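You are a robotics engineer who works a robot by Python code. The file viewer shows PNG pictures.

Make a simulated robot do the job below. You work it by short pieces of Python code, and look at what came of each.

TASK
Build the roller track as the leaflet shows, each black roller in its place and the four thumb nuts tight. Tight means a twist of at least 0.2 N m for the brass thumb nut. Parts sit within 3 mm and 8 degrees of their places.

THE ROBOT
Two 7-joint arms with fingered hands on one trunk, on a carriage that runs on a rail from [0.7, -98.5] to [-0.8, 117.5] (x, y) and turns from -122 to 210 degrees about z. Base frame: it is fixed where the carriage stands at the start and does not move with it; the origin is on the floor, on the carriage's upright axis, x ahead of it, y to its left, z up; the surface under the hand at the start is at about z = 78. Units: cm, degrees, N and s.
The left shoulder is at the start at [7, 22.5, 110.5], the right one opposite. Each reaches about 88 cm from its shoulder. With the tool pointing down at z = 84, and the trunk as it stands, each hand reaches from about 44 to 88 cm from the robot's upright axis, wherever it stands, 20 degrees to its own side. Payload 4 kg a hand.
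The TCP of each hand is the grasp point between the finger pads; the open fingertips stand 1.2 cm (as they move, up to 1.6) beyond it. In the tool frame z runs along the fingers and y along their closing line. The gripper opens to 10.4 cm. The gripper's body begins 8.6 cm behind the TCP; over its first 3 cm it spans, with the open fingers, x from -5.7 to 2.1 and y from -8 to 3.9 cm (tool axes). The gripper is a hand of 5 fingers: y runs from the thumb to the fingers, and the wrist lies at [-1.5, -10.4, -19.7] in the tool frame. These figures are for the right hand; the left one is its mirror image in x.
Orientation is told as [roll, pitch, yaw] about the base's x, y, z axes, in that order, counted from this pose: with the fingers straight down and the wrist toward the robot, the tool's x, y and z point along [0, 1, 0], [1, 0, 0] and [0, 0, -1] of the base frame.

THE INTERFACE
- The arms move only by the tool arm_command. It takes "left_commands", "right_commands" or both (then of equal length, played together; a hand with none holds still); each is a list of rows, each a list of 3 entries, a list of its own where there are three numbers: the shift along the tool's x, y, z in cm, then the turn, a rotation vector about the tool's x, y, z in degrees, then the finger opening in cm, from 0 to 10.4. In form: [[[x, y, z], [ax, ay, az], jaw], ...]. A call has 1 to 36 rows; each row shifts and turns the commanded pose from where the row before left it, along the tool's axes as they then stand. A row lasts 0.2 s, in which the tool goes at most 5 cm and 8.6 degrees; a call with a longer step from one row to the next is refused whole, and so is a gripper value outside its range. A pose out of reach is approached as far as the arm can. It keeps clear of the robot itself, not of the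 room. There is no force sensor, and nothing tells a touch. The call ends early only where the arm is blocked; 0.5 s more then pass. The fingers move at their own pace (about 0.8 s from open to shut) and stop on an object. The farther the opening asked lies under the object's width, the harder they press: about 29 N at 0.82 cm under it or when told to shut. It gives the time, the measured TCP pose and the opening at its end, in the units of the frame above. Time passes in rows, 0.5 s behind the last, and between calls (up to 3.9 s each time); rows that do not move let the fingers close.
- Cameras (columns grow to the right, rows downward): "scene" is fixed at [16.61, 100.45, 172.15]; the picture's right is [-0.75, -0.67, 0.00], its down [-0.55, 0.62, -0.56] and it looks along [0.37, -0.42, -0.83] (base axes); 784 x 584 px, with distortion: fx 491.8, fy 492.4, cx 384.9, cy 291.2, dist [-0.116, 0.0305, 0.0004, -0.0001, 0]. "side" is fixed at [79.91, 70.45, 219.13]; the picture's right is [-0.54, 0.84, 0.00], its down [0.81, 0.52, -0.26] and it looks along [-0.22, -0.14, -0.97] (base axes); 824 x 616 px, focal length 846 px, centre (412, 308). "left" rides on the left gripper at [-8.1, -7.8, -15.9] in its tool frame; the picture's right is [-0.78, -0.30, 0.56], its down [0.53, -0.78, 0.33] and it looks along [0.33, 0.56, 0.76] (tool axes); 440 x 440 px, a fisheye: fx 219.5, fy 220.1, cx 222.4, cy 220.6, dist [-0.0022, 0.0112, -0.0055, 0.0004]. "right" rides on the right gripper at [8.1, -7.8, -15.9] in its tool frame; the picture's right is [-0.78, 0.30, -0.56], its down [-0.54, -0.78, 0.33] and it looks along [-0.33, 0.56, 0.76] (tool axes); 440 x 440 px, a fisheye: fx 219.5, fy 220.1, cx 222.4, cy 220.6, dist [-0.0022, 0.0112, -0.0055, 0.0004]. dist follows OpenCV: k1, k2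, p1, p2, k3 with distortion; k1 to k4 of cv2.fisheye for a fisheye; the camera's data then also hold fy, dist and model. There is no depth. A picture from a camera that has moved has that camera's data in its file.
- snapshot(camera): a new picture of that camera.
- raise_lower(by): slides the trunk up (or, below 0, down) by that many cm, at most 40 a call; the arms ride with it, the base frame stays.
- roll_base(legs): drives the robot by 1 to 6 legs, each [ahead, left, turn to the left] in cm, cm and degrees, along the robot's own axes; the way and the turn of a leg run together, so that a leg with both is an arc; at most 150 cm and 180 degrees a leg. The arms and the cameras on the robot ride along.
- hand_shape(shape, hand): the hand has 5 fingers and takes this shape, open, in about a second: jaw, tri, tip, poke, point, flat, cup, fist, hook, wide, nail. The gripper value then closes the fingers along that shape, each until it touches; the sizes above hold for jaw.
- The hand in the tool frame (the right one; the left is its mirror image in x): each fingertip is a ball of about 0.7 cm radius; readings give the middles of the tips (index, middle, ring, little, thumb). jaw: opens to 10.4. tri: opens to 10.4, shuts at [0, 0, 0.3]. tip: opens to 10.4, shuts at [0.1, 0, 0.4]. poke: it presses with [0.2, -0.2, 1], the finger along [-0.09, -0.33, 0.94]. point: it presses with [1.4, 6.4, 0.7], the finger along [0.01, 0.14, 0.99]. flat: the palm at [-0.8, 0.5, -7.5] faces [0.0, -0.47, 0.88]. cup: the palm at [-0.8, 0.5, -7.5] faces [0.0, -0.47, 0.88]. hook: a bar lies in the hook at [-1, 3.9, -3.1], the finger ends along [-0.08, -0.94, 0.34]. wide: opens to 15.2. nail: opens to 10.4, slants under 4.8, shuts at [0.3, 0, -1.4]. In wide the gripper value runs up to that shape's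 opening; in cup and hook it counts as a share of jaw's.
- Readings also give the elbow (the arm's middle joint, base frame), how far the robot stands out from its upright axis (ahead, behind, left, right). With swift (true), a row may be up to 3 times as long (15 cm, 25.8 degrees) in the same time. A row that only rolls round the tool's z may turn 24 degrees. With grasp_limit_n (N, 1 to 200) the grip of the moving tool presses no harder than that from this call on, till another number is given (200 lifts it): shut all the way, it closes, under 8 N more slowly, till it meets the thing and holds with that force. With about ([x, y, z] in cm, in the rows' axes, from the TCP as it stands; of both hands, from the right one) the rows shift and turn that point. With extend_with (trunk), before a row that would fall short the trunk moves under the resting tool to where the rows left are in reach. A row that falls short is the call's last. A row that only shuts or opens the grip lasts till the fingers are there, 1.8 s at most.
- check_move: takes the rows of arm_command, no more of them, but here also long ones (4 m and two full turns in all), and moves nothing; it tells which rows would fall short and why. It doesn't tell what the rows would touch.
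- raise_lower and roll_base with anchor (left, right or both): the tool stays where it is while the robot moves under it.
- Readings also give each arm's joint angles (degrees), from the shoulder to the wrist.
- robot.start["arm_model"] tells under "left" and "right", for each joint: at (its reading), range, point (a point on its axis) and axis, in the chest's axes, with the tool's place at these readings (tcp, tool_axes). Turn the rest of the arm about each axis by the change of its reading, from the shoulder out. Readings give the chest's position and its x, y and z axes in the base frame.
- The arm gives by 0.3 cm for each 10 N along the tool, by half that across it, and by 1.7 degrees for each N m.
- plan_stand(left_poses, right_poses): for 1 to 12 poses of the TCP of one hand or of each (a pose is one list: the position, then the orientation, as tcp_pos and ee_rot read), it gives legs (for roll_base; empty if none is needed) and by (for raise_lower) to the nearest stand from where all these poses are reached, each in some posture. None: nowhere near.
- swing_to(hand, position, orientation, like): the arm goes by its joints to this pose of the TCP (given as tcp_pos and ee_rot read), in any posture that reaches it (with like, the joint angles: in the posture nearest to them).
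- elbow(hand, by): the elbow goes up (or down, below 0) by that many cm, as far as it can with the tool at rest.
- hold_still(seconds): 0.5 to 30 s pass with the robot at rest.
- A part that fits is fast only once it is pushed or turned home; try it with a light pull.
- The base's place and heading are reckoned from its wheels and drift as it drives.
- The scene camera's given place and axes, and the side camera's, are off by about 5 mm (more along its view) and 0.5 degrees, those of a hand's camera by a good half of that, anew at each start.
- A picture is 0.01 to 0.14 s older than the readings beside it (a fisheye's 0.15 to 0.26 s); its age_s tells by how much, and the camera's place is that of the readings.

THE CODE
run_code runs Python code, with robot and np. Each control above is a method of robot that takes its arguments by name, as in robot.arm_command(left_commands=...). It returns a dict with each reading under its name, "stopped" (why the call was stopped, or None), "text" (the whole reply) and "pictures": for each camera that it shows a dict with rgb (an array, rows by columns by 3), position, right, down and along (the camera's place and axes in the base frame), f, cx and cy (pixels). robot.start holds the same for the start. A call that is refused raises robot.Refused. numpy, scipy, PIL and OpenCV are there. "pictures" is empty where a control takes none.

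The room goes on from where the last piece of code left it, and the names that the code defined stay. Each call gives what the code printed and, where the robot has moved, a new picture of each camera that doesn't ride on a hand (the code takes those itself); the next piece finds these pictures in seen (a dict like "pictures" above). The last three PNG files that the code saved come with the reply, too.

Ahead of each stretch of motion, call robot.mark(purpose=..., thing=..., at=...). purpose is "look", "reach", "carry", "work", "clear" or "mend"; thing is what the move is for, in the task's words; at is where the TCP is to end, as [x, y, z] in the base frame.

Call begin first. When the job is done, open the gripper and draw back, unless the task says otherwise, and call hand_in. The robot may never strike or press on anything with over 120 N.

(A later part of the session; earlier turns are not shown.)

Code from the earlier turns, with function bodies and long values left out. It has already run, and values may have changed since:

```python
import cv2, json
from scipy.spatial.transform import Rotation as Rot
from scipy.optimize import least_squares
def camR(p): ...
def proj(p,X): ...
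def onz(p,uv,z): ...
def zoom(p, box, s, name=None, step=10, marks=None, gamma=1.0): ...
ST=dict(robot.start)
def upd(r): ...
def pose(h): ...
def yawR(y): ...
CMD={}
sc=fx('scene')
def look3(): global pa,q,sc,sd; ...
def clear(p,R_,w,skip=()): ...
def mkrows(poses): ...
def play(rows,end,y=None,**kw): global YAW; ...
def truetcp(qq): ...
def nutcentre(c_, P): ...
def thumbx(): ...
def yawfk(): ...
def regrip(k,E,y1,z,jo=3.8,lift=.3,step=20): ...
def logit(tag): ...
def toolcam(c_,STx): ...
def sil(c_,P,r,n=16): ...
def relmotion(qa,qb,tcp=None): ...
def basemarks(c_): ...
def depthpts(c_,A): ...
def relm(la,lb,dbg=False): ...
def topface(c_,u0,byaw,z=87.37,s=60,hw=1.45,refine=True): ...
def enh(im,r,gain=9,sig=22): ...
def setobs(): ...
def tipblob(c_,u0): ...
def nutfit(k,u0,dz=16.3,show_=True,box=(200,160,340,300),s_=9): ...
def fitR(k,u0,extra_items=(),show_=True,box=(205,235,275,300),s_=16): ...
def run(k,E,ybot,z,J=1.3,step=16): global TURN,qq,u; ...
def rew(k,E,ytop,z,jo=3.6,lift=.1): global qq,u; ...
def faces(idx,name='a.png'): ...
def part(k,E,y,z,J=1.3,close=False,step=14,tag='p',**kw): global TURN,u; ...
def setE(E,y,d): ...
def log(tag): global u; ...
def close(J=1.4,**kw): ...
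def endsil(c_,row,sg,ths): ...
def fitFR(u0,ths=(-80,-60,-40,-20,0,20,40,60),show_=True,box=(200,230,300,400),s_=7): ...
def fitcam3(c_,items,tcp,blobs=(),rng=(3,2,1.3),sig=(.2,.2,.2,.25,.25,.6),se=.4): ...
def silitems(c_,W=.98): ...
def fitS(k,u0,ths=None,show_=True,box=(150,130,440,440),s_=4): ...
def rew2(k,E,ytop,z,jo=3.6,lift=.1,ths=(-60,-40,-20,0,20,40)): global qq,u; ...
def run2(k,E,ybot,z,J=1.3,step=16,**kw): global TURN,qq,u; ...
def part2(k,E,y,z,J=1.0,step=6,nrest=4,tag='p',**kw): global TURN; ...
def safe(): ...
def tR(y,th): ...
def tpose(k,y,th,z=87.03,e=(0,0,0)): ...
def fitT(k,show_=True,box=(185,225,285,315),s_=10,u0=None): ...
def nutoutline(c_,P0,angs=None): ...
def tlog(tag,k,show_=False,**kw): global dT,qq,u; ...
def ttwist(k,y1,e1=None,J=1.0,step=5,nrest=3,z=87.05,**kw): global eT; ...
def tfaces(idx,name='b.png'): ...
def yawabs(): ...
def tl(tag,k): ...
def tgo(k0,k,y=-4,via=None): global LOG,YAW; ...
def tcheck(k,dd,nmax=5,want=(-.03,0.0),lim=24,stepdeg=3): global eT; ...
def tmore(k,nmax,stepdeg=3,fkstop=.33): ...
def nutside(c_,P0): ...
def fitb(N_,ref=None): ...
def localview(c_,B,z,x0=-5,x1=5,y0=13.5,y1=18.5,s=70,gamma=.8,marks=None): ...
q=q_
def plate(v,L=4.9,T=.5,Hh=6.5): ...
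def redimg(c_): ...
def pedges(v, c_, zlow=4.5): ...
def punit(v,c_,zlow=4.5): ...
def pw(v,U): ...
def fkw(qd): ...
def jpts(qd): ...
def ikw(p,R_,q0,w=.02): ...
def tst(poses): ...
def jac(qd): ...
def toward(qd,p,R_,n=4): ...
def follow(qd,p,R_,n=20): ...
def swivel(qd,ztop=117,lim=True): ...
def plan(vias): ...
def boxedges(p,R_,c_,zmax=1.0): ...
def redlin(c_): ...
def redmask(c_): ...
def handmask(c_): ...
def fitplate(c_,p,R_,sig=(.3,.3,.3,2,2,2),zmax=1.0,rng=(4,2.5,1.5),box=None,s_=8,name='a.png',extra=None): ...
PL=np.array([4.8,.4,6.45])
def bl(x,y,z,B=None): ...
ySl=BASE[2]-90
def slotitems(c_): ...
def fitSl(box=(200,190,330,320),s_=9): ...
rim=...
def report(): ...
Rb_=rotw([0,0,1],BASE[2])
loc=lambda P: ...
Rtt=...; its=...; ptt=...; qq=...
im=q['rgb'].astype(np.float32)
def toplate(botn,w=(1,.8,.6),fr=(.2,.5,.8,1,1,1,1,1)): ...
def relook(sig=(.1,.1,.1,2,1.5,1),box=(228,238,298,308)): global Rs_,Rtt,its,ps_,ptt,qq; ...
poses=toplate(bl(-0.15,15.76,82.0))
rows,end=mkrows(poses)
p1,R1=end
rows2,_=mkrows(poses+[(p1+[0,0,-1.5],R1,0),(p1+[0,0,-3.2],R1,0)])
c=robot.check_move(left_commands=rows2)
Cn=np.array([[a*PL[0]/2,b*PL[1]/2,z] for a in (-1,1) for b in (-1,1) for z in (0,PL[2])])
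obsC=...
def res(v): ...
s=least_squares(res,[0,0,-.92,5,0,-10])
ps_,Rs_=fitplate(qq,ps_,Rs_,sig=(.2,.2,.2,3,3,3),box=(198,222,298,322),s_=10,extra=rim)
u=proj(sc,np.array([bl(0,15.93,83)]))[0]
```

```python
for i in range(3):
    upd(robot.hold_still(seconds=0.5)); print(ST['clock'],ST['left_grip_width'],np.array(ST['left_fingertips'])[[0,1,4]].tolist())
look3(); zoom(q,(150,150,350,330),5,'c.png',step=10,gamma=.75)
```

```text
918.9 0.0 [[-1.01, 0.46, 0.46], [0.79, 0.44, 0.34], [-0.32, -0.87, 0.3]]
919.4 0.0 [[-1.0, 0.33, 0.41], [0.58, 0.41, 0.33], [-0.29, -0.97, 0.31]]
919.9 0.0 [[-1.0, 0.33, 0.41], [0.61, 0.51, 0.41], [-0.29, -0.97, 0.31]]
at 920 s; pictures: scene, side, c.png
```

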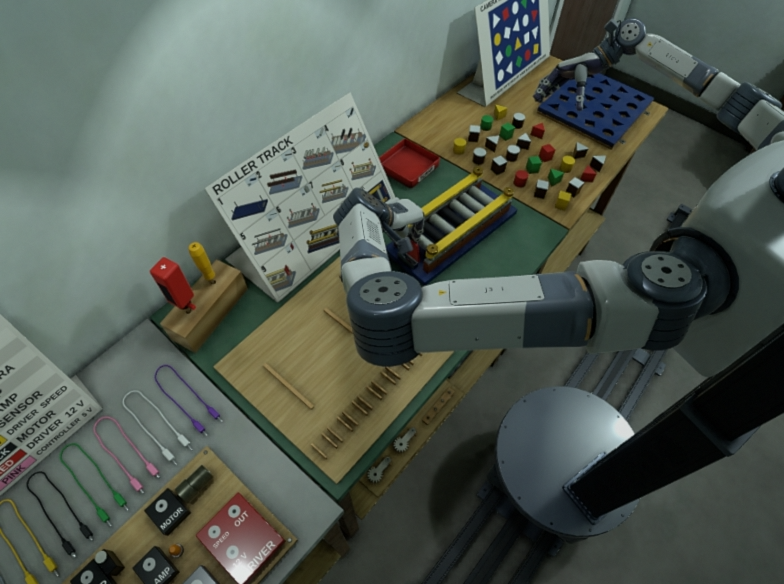

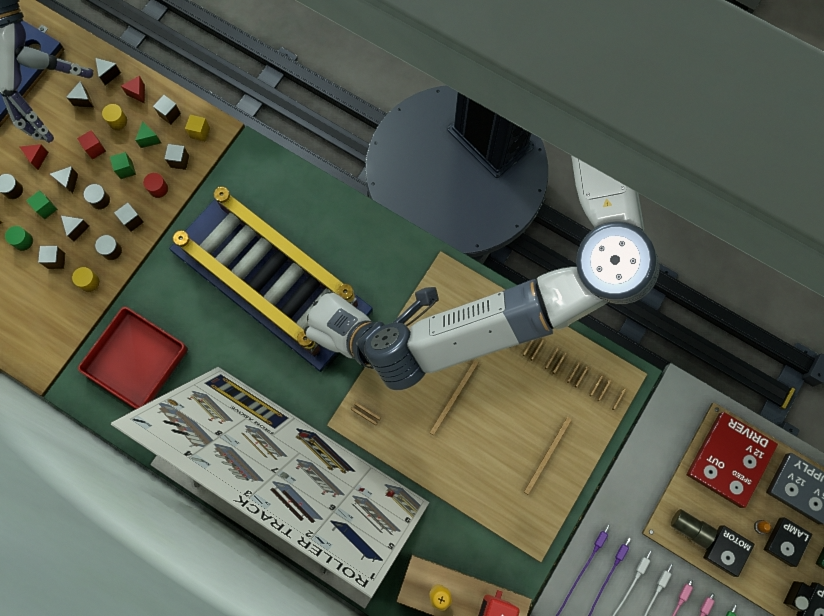

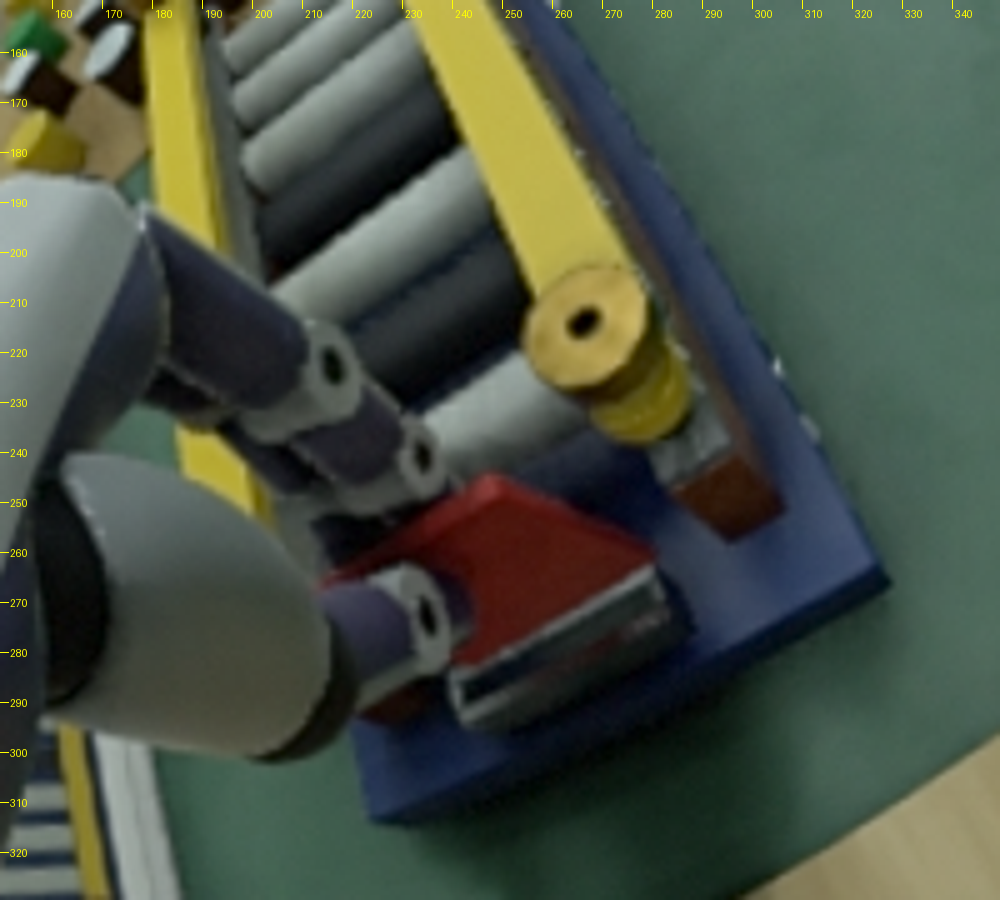

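```python
def refit(obsC,prior=(0,-.1,-.92,3,0,0),box=(218,232,298,312)):
    global qq,its,ptt,Rtt,ps_,Rs_
    qq,its=fitSl(); ptt=truetcp(qq); Rtt=camR(qq).T@camR(q)@pose('left')[1]
    def res(v):
        p1=ptt+Rtt@v[:3]; R1=Rtt@Rot.from_rotvec(np.radians(v[3:])).as_matrix()
        return np.concatenate([(proj(qq,(p1+R1@U)[None])[0]-u)/.7 for U,u in obsC]+[(v-prior)/[.4,.2,.25,8,8,20]])
    s=least_squares(res,np.array(prior,float)); print(s.x.round(2),s.fun.round(1))
    ps_=ptt+Rtt@s.x[:3]; Rs_=Rtt@Rot.from_rotvec(np.radians(s.x[3:])).as_matrix()
    ps_,Rs_=fitplate(qq,ps_,Rs_,sig=(.2,.2,.2,3,3,3),box=box,s_=12,extra=rim); report()
    zoom(q,box,12,'b.png',step=5,gamma=.7)
    u=proj(sc,np.array([bl(0,15.93,83)]))[0]
    zoom(sc,(int(u[0])-30,int(u[1])-35,int(u[0])+30,int(u[1])+25),15,'c.png',step=10,gamma=.7,marks=np.vstack([proj(sc,ps_+Cn@Rs_.T)]))
NT=np.array([-PL[0]/2,-PL[1]/2,0]); NB=np.array([-PL[0]/2,-PL[1]/2,PL[2]]); FB=np.array([PL[0]/2,-PL[1]/2,PL[2]])
refit([(NT,(249.5,247.5)),(NB,(281,261.5))])
```

```text
cam [-0.08  0.06 -0.2   0.02 -0.03 -0.15] [(6, 0.08), (6, 0.11), (10, 0.29), (3, 1.16)] []
tcp [58.85 43.11 87.45] [58.71 42.99 87.73]
[-0.39 -0.11 -0.86  1.86 -3.77  0.72] [-0.1  0.  -0.1  0.  -1.  -0.1  0.2 -0.1 -0.5  0. ]
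plate [ 0.04 -0.05  0.02 -0.36 -0.11 -1.01] +- [0.07 0.1  0.17 0.34 0.5  0.76] [(8, -0.0), (4, 0.02), (11, -0.01)]
in tool [-0.35 -0.17 -0.84] [ 1.54 -3.86 -0.3 ]
top [-0.43 16.23 88.24] bottom ends [[-3.07, 15.35, 81.95], [1.73, 15.41, 81.76]] turn vs slot [-7.56 -2.21 -0.85]
at 920 s; pictures: a.png, b.png, c.png
```

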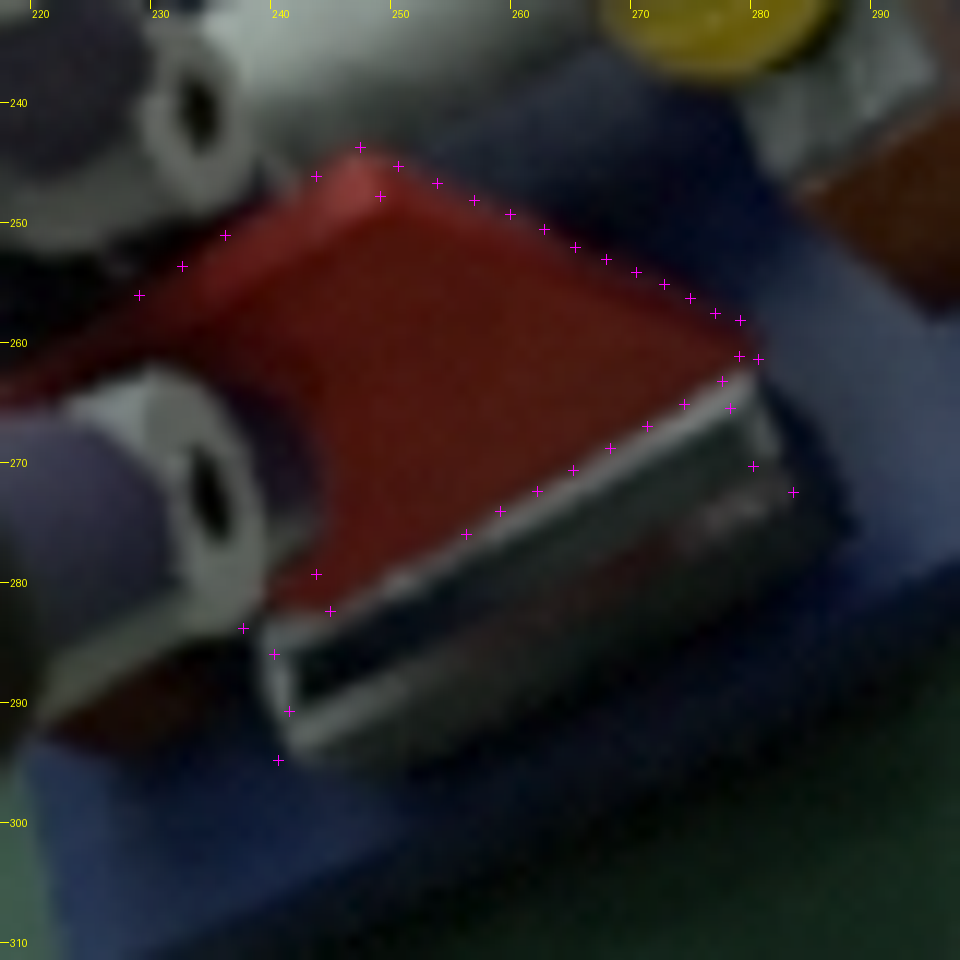

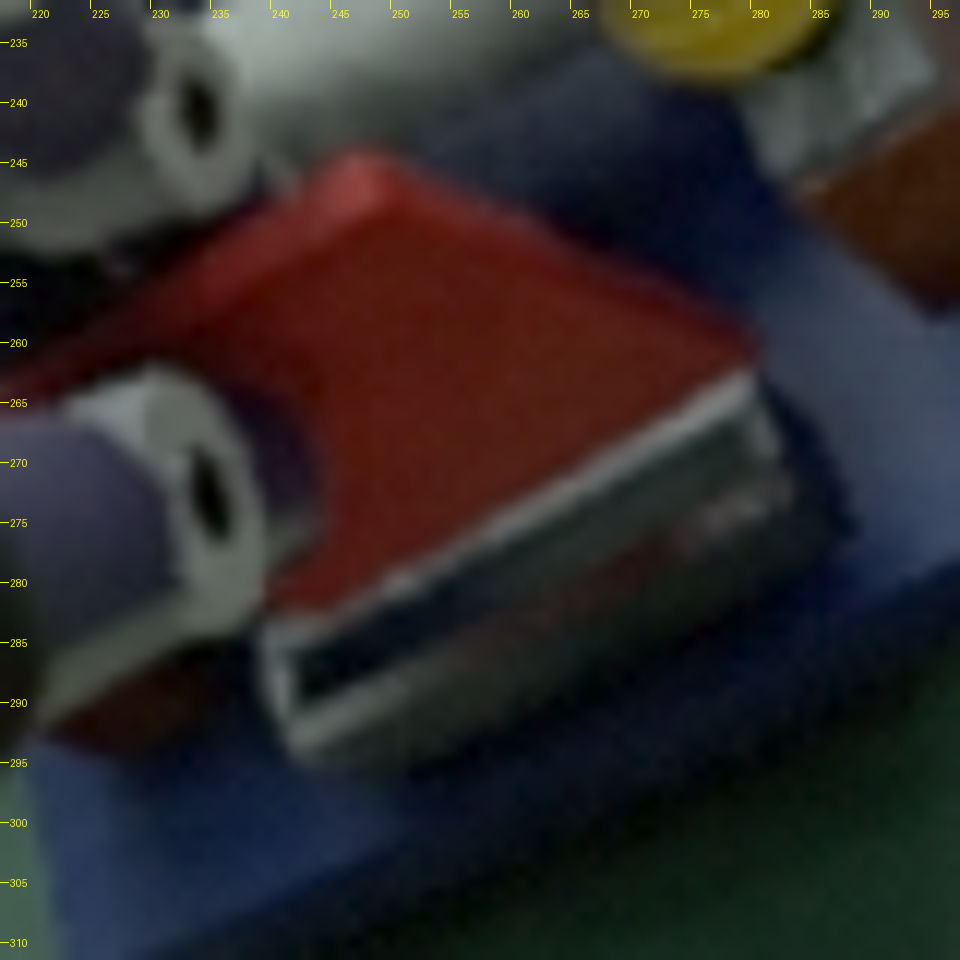

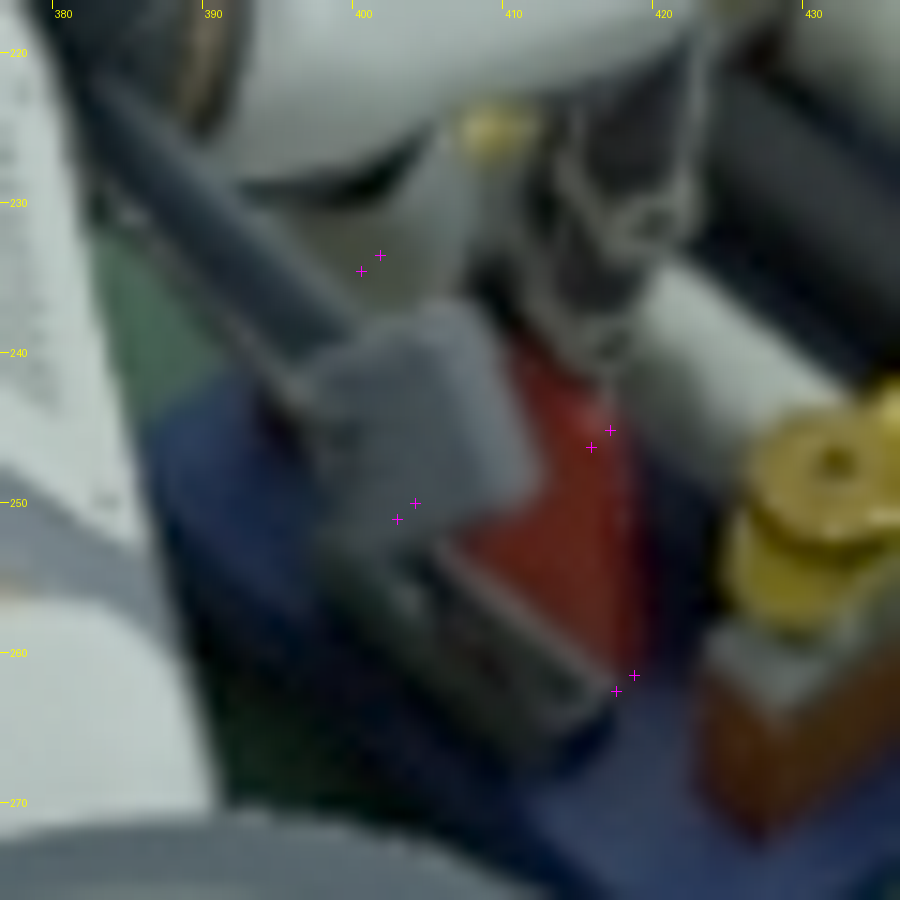

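```python
r=upd(robot.arm_command(left_commands=[[[0,0,0],[0,0,0],0]]*2,grasp_limit_n=8)); print(ST['clock'],ST['left_grip_width'],np.array(ST['left_fingertips'])[[0,1,4]].tolist())
for i in range(2):
    upd(robot.hold_still(seconds=0.5)); print(ST['clock'],ST['left_grip_width'],np.array(ST['left_fingertips'])[[0,1,4]].tolist())
look3(); zoom(q,(218,232,298,312),12,'b.png',step=5,gamma=.7)
```

```text
920.7 0.0 [[-0.88, 0.53, 0.43], [0.87, 0.46, 0.39], [-0.13, -1.01, 0.35]]
921.2 0.0 [[-0.88, 0.53, 0.43], [0.88, 0.58, 0.47], [0.08, -1.04, 0.3]]
921.7 0.0 [[-0.88, 0.53, 0.43], [0.88, 0.58, 0.47], [0.1, -1.0, 0.3]]
at 922 s; pictures: scene, side, b.png
```

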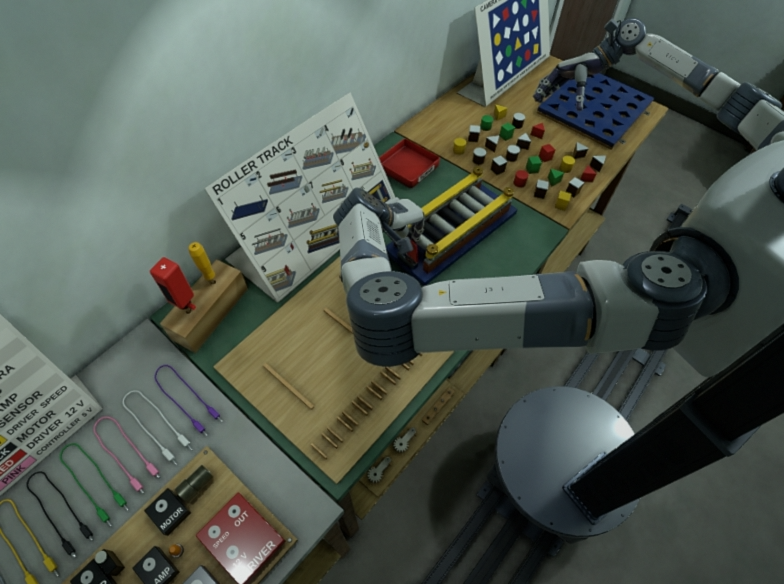

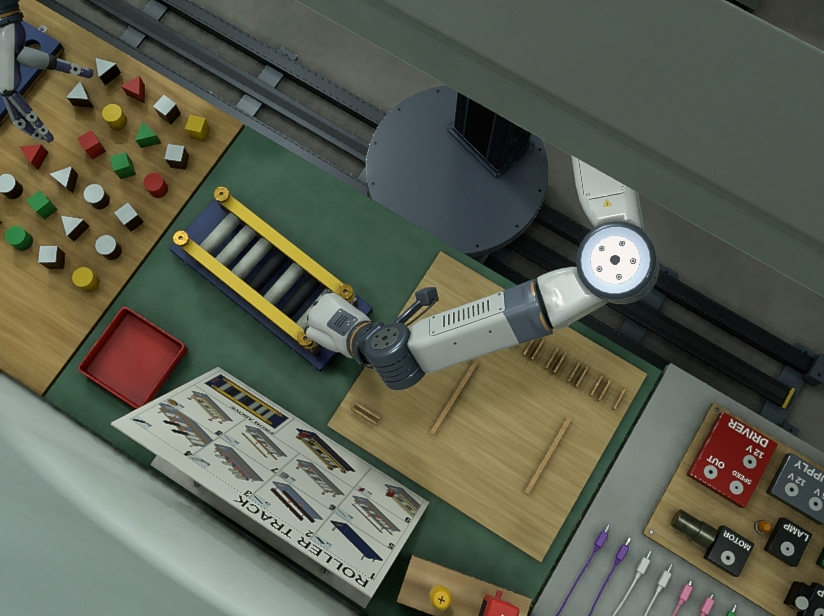

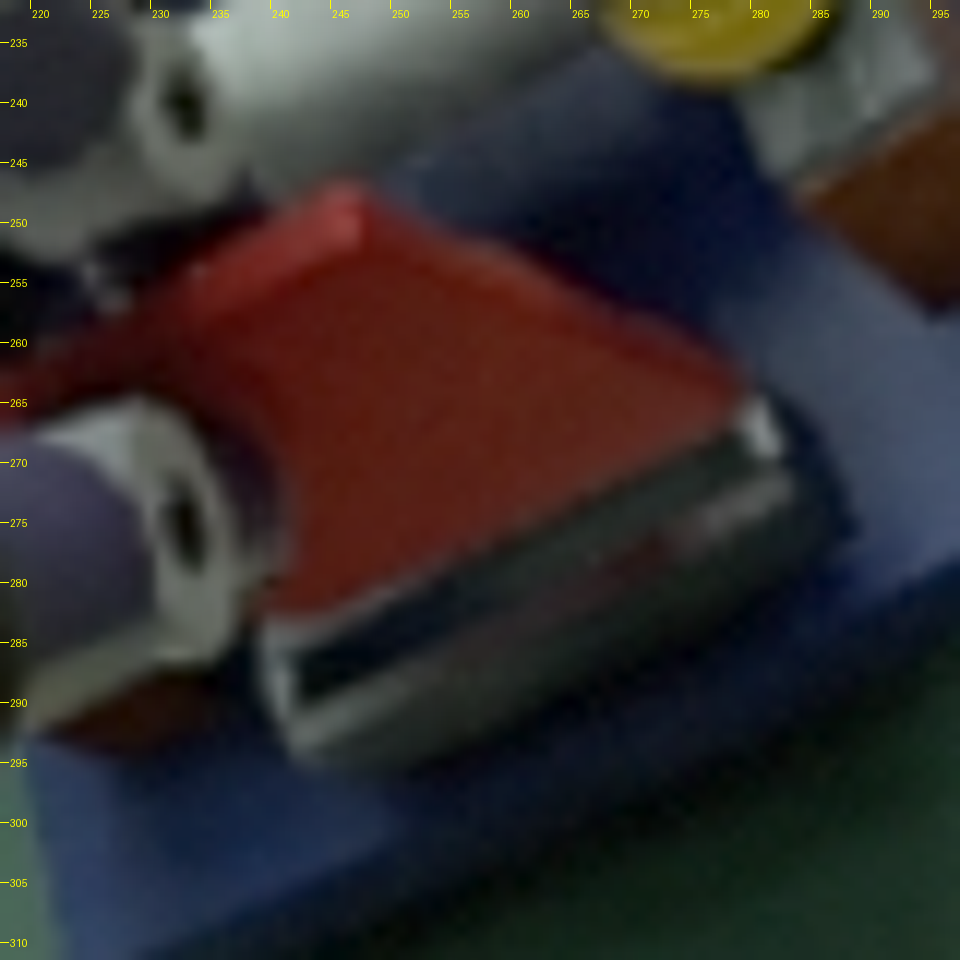

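```python
refit([(NT,(247.3,251)),(NB,(280,265.3)),(FB,(244,283))])
for nm,u in [('out in-near',(279.8,261.8)),('out out-near',(284,273)),('out out-far',(242,295)),('out in-far',(238.5,284)),('in in-near',(278.6,266)),('in out-far',(242.3,291)),('in in-far',(241,286.5))]:
    print(nm,loc(np.array(onz(qq,u,81.5)).ravel()).round(2))
```

```text
cam [-0.08  0.06 -0.19  0.02 -0.03 -0.16] [(6, 0.06), (6, 0.11), (10, 0.36), (3, 1.13)] []
tcp [58.84 43.12 87.45] [58.71 42.99 87.73]
[-0.12 -0.13 -0.82  3.12 -4.38  4.17] [-0.1 -0.   0.4 -0.1 -0.4  0.1 -0.3 -0.1  0.4  0.  -0.5  0.2]
plate [-0.02  0.01 -0.01  0.45 -0.19 -0.04] +- [0.08 0.09 0.16 0.33 0.82 0.62] [(7, -0.01), (5, -0.02), (9, 0.06)]
in tool [-0.13 -0.12 -0.82] [ 3.58 -4.56  4.14]
top [-0.21 16.19 88.24] bottom ends [[-2.91, 15.74, 81.92], [1.88, 15.43, 81.72]] turn vs slot [-5.45 -2.57  3.6 ]
out in-near [-2.84 15.31 81.5 ]
out out-near [-2.82 16.72 81.5 ]
out out-far [ 2.64 16.73 81.5 ]
out in-far [ 2.72 15.27 81.5 ]
in in-near [-2.55 15.68 81.5 ]
in out-far [ 2.47 16.3  81.5 ]
in in-far [ 2.49 15.71 81.5 ]
at 922 s; pictures: a.png, b.png, c.png
```

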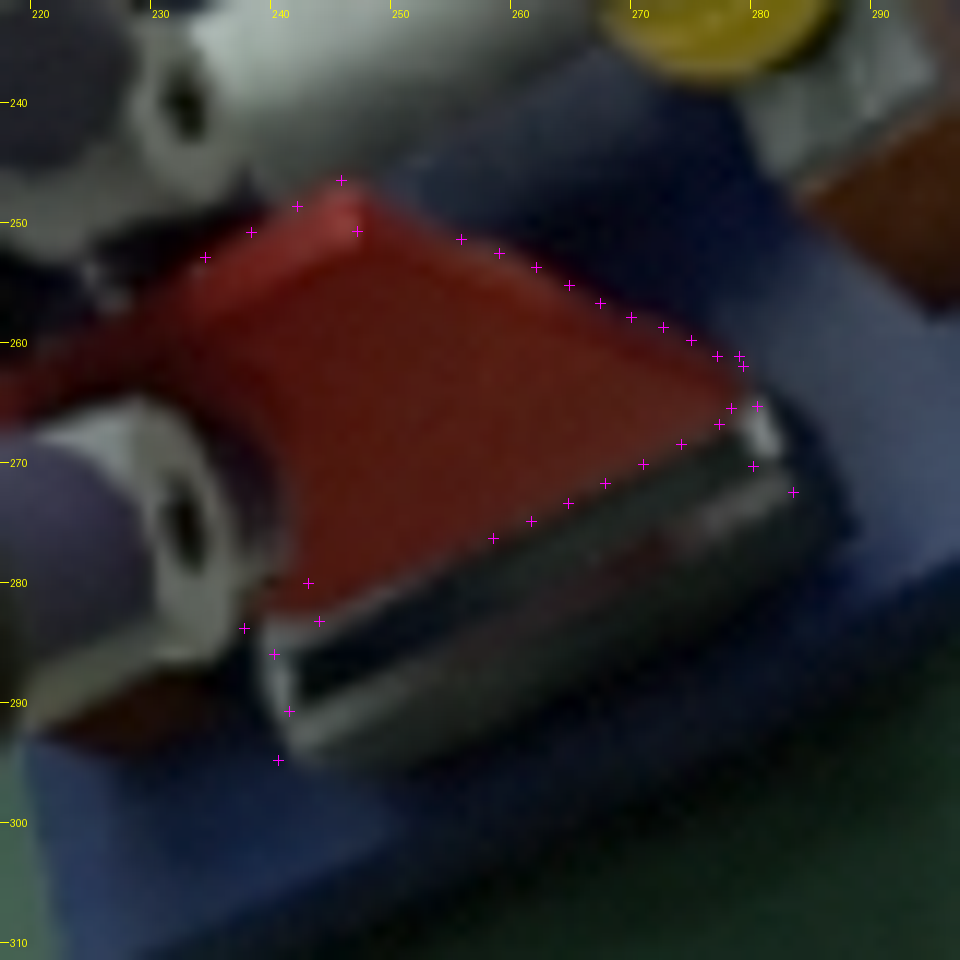

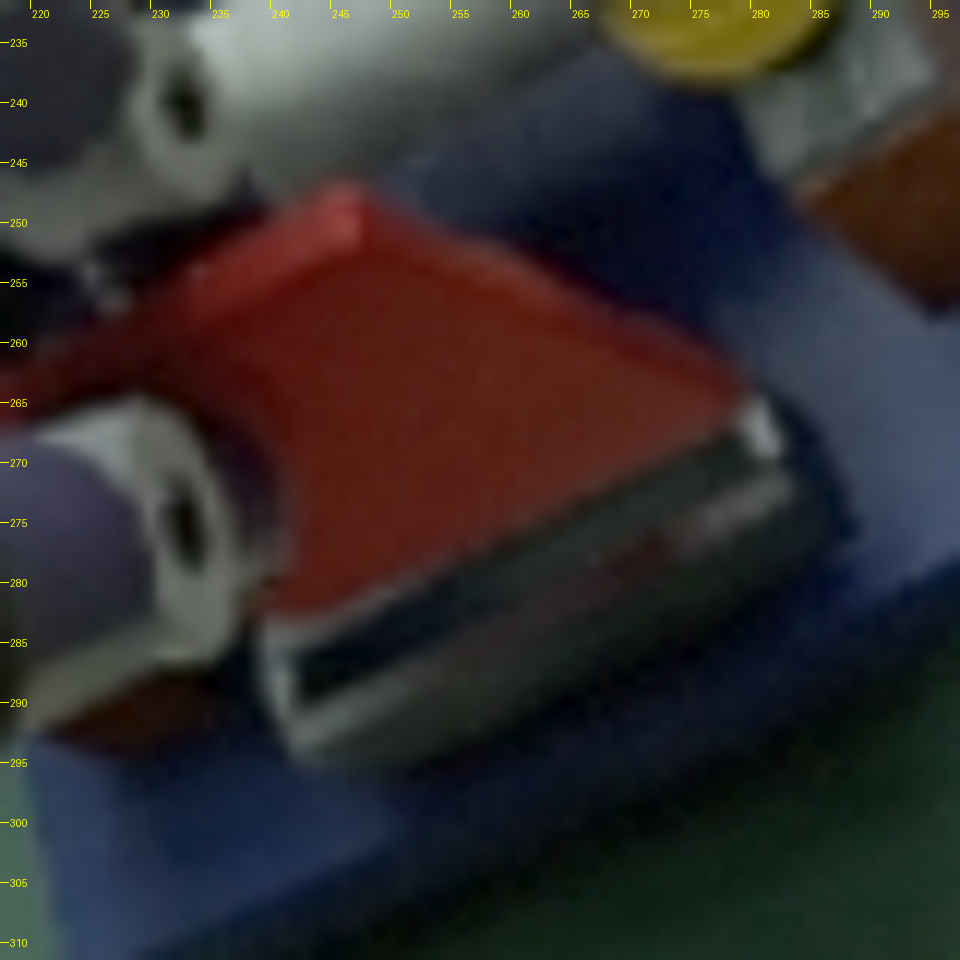

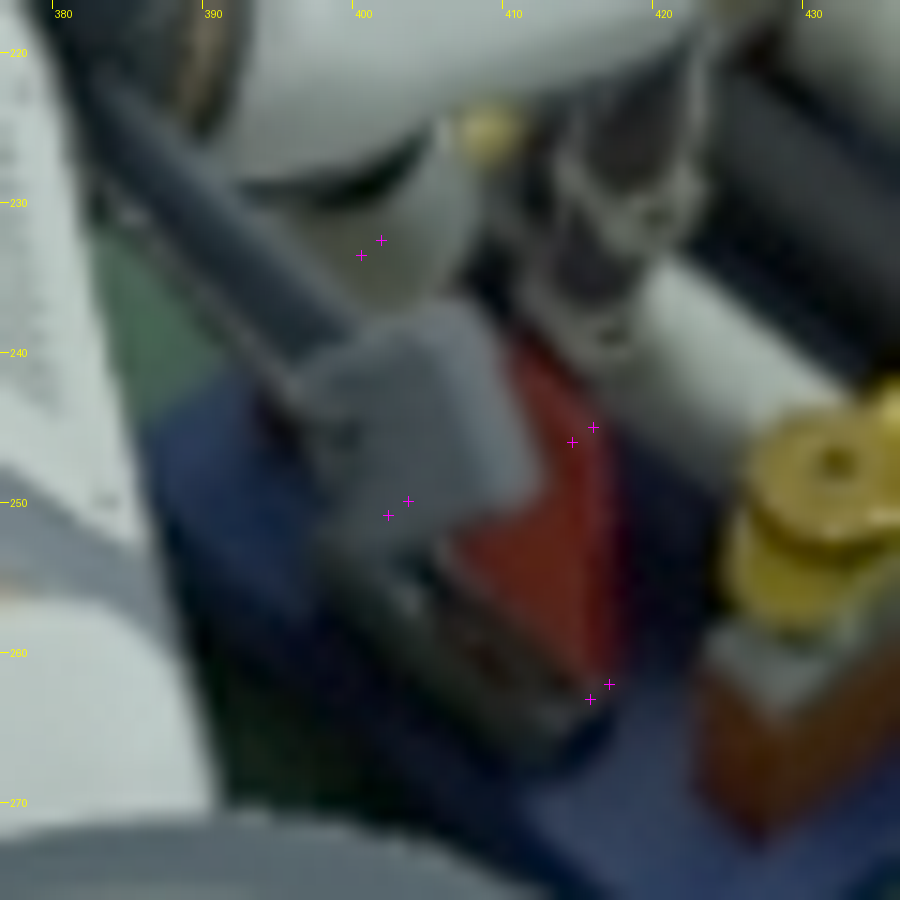

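```python
poses=toplate(bl(-0.1,16.0,82.05),w=(.9,.8,.8),fr=(.1,.35,.7,1,1,1,1,1))
p0=CMD['left'][0]
poses[0]=(poses[0][0]+[0,0,.2],poses[0][1],0); poses[1]=(poses[1][0]+[0,0,.18],poses[1][1],0); poses[2]=(poses[2][0]+[0,0,.1],poses[2][1],0)
rows,end=mkrows(poses); p1,R1=end
rows2,_=mkrows(poses+[(p1+[0,0,-1.5],R1,0),(p1+[0,0,-3.2],R1,0)])
c=robot.check_move(left_commands=rows2); print(c['text'])
if c['text'].startswith('every row'):
    robot.mark(purpose='mend',thing='red end stop',at=[float(v) for v in p1])
    play(rows,end); relook(sig=(.15,.15,.15,2,2,2),box=(223,238,293,308))
```

```text
[ 4.91  2.05 -2.88] [ 0.21  0.09 -0.23] [58.91 42.91 87.97] [('FL', 1.88), ('F', 2.41)] [('FL', 1.83), ('F', 2.09)]
every row is in reach
left fingertips at the last pose, as now bent (base frame): [[58.1, 42.5, 84.2], [59.8, 42.3, 84.2], [61.1, 43.7, 91.2], [62.3, 43.9, 91.8], [59.1, 43.9, 84.3]]
t 923.3 yaw -96.36733932624512 err tool [0.15 0.09 0.07] rot [-0.09 -0.02 -0.08] w 0.0 tips [[-0.97, 0.48], [0.88, 0.58], [-0.11, -0.96]]
cam [-0.12 -0.06 -0.14  0.01 -0.05 -0.29] [(8, 0.09), (7, 0.08), (12, 0.27), (7, 0.39)] []
tcp [59.01 42.78 87.8 ] [58.91 42.91 87.97]
plate [-0.04  0.03  0.01  1.18  1.76 -1.27] +- [0.07 0.07 0.12 0.31 0.77 0.74] [(8, -0.0), (4, 0.03), (10, -0.01)]
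in tool [-0.17 -0.1  -0.82] [ 4.74 -2.72  2.98]
top [-0.08 15.77 88.6 ] bottom ends [[-2.37, 15.82, 82.11], [2.43, 15.85, 82.19]] turn vs slot [ 0.57  1.01 -0.29]
[81.4, 58.6, -103.7, 89.0, 125.9, -43.3, -71.1] [[-0.97, 0.48, 0.49], [0.88, 0.58, 0.47], [2.47, -0.39, -6.51], [3.68, -0.68, -7.04], [-0.11, -0.96, 0.27]] [59.06, 42.81, 87.92]
[14, 15, 16, 19, 20, 15, 9, 17, 30, 34, 27, 18, 12, 9, 7, 4]
[15, 14, 14, 14, 12, 7, 9, 27, 48, 50, 43, 27, 16, 13, 11, 8]
[16, 16, 16, 17, 15, 13, 15, 23, 34, 38, 33, 20, 12, 8, 7, 5]
[15.4, 15.5, 15.6, 15.7, 15.8, 15.9, 16.0, 16.1, 16.2, 16.3, 16.4, 16.5, 16.6, 16.7, 16.8, 16.9]
at 923 s; pictures: scene, side, a.png, b.png, c.png
```

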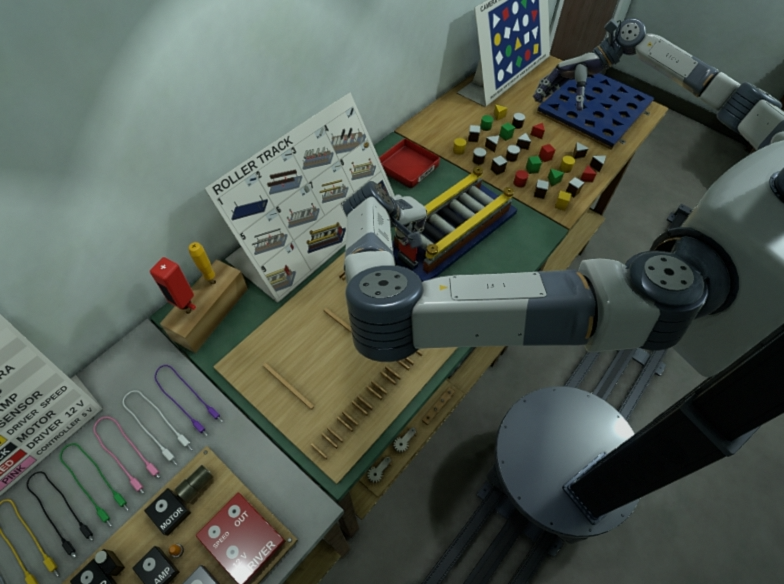

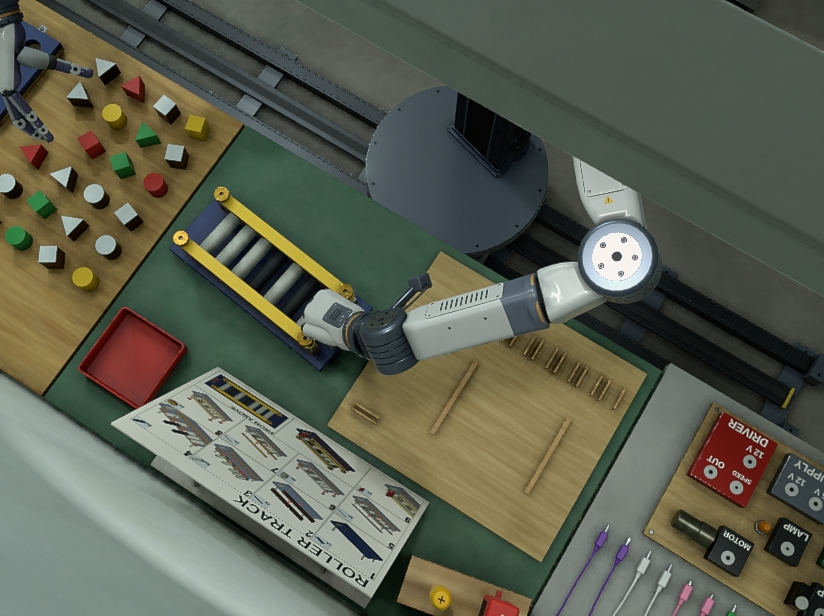

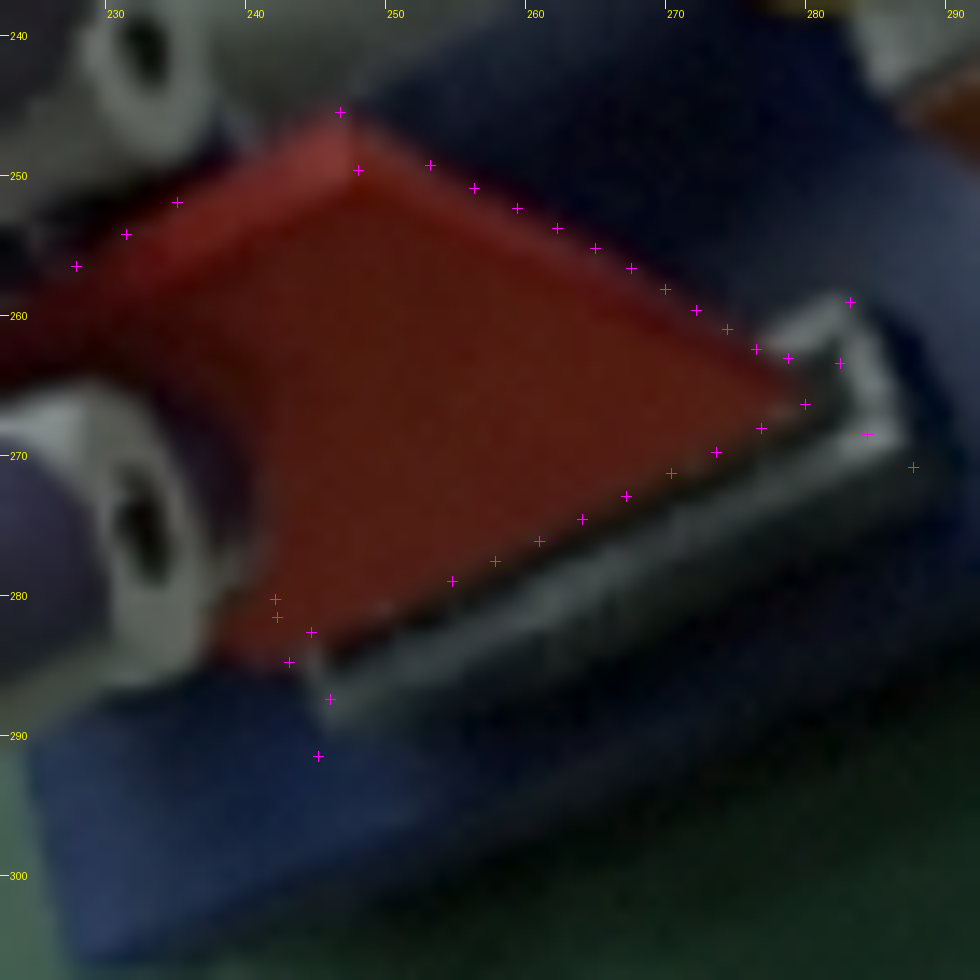

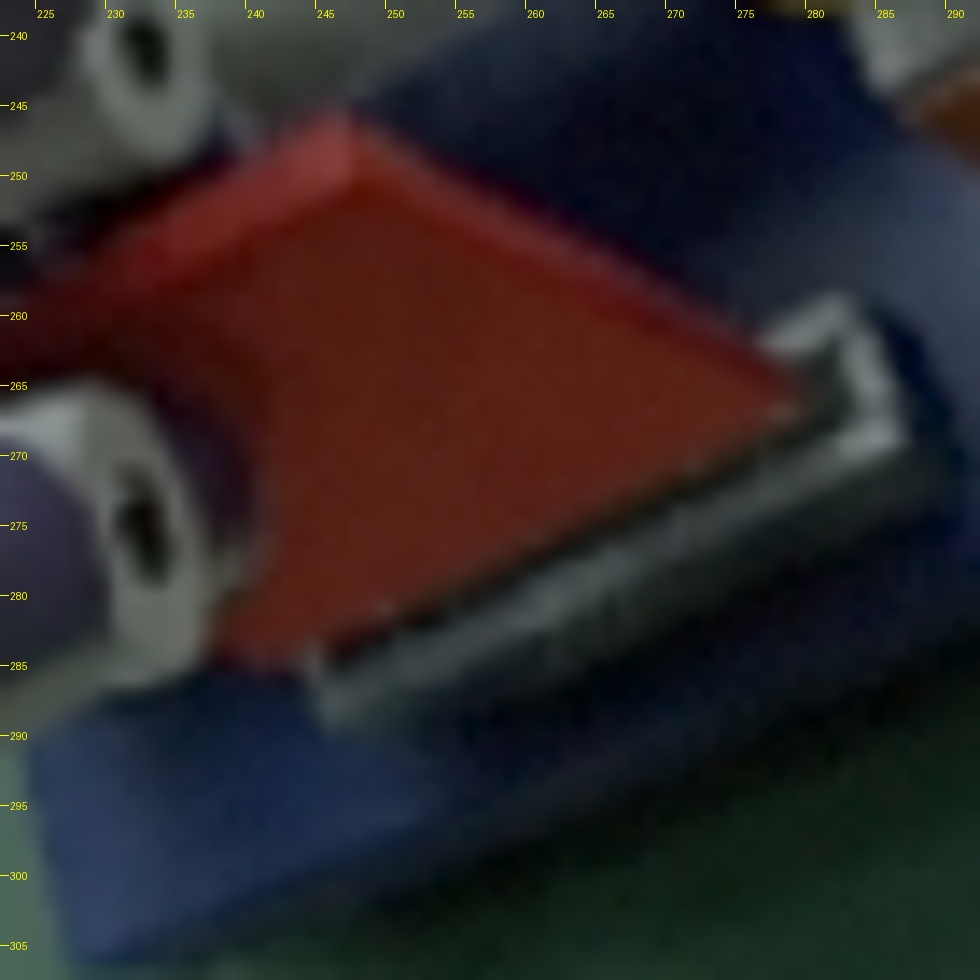

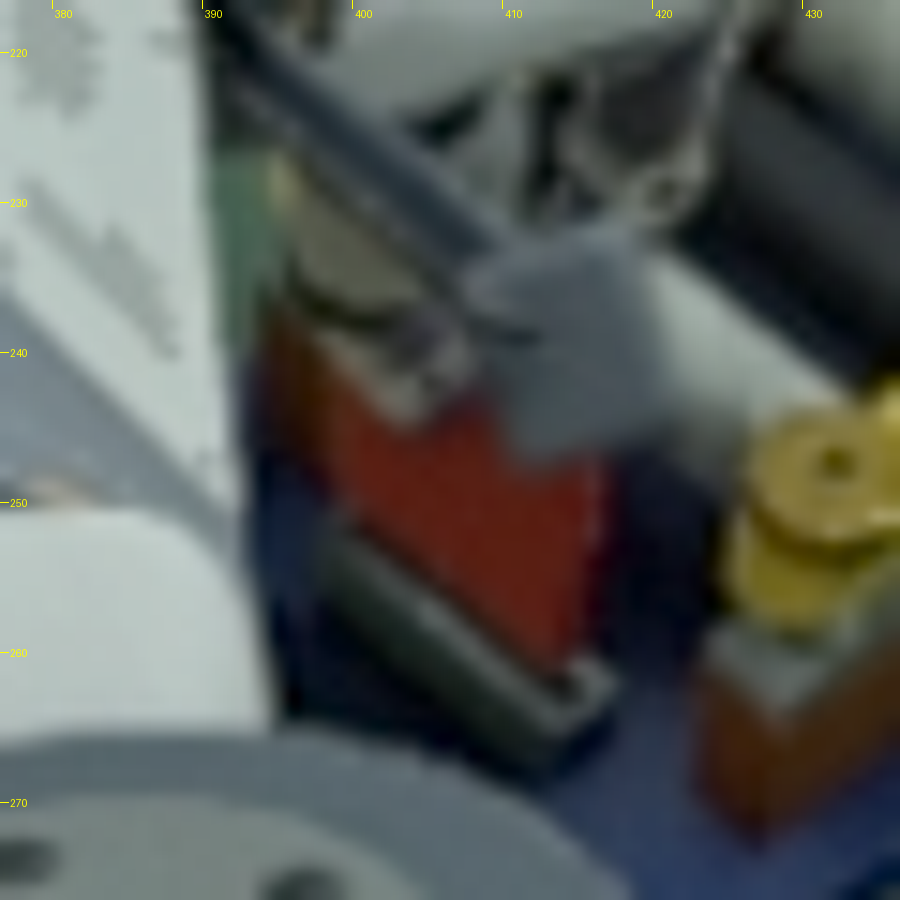

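```python
p0,Ra=CMD['left']; d=Rb_@np.array([-.03,.02,0])
poses=[(p0+d+[0,0,-z],Ra,0) for z in (.25,.5,.75,1.05,1.4,1.4,1.4,1.4)]
rows,end=mkrows(poses)
c=robot.check_move(left_commands=rows); print(c['text'])
if c['text'].startswith('every row'):
    robot.mark(purpose='carry',thing='red end stop',at=[float(v) for v in end[0]])
    play(rows,end); relook(sig=(.15,.15,.15,2,2,2),box=(223,238,303,318))
```

```text
every row is in reach
left fingertips at the last pose, as now bent (base frame): [[58.0, 42.5, 85.9], [59.8, 42.3, 86.0], [61.1, 43.8, 93.0], [62.3, 43.9, 93.6], [59.0, 44.0, 86.0]]
t 925.0 yaw -96.36733932624512 err tool [ 0.02  0.21 -0.31] rot [-0.3  -0.21 -0.07] w 0.0 tips [[-0.82, 0.36], [1.02, 0.42], [0.19, -0.83]]
cam [-0.01 -0.19 -0.1   0.01 -0.04 -0.2 ] [(8, 0.07), (7, 0.13), (8, 0.49), (7, 0.46)] []
tcp [58.98 42.72 86.81] [58.89 42.94 86.57]
plate [ 0.07  0.12 -0.14  3.85  0.45 -0.96] +- [0.15 0.2  0.33 0.74 0.67 0.6 ] [(11, -0.01), (2, -0.03), (10, 0.01)]
in tool [-0.1   0.04 -0.94] [ 8.6  -2.13  2.12]
top [-0.04 15.58 87.74] bottom ends [[-2.25, 16.0, 81.24], [2.54, 16.12, 81.39]] turn vs slot [ 4.22  1.66 -1.4 ]
[79.7, 58.2, -103.1, 88.1, 126.1, -42.5, -72.4] [[-0.82, 0.36, 0.39], [1.02, 0.42, 0.34], [2.47, -0.39, -6.51], [3.68, -0.68, -7.04], [0.19, -0.83, 0.37]] [58.88, 42.75, 86.9]
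[10, 9, 9, 9, 9, 10, 10, 10, 11, 8, 9, 16, 21, 19, 15, 11]
[11, 12, 12, 10, 10, 10, 11, 11, 13, 14, 12, 16, 22, 22, 17, 9]
[11, 11, 10, 11, 11, 10, 10, 12, 12, 11, 13, 19, 24, 21, 17, 10]
[15.4, 15.5, 15.6, 15.7, 15.8, 15.9, 16.0, 16.1, 16.2, 16.3, 16.4, 16.5, 16.6, 16.7, 16.8, 16.9]
at 925 s; pictures: scene, side, a.png, b.png, c.png
```

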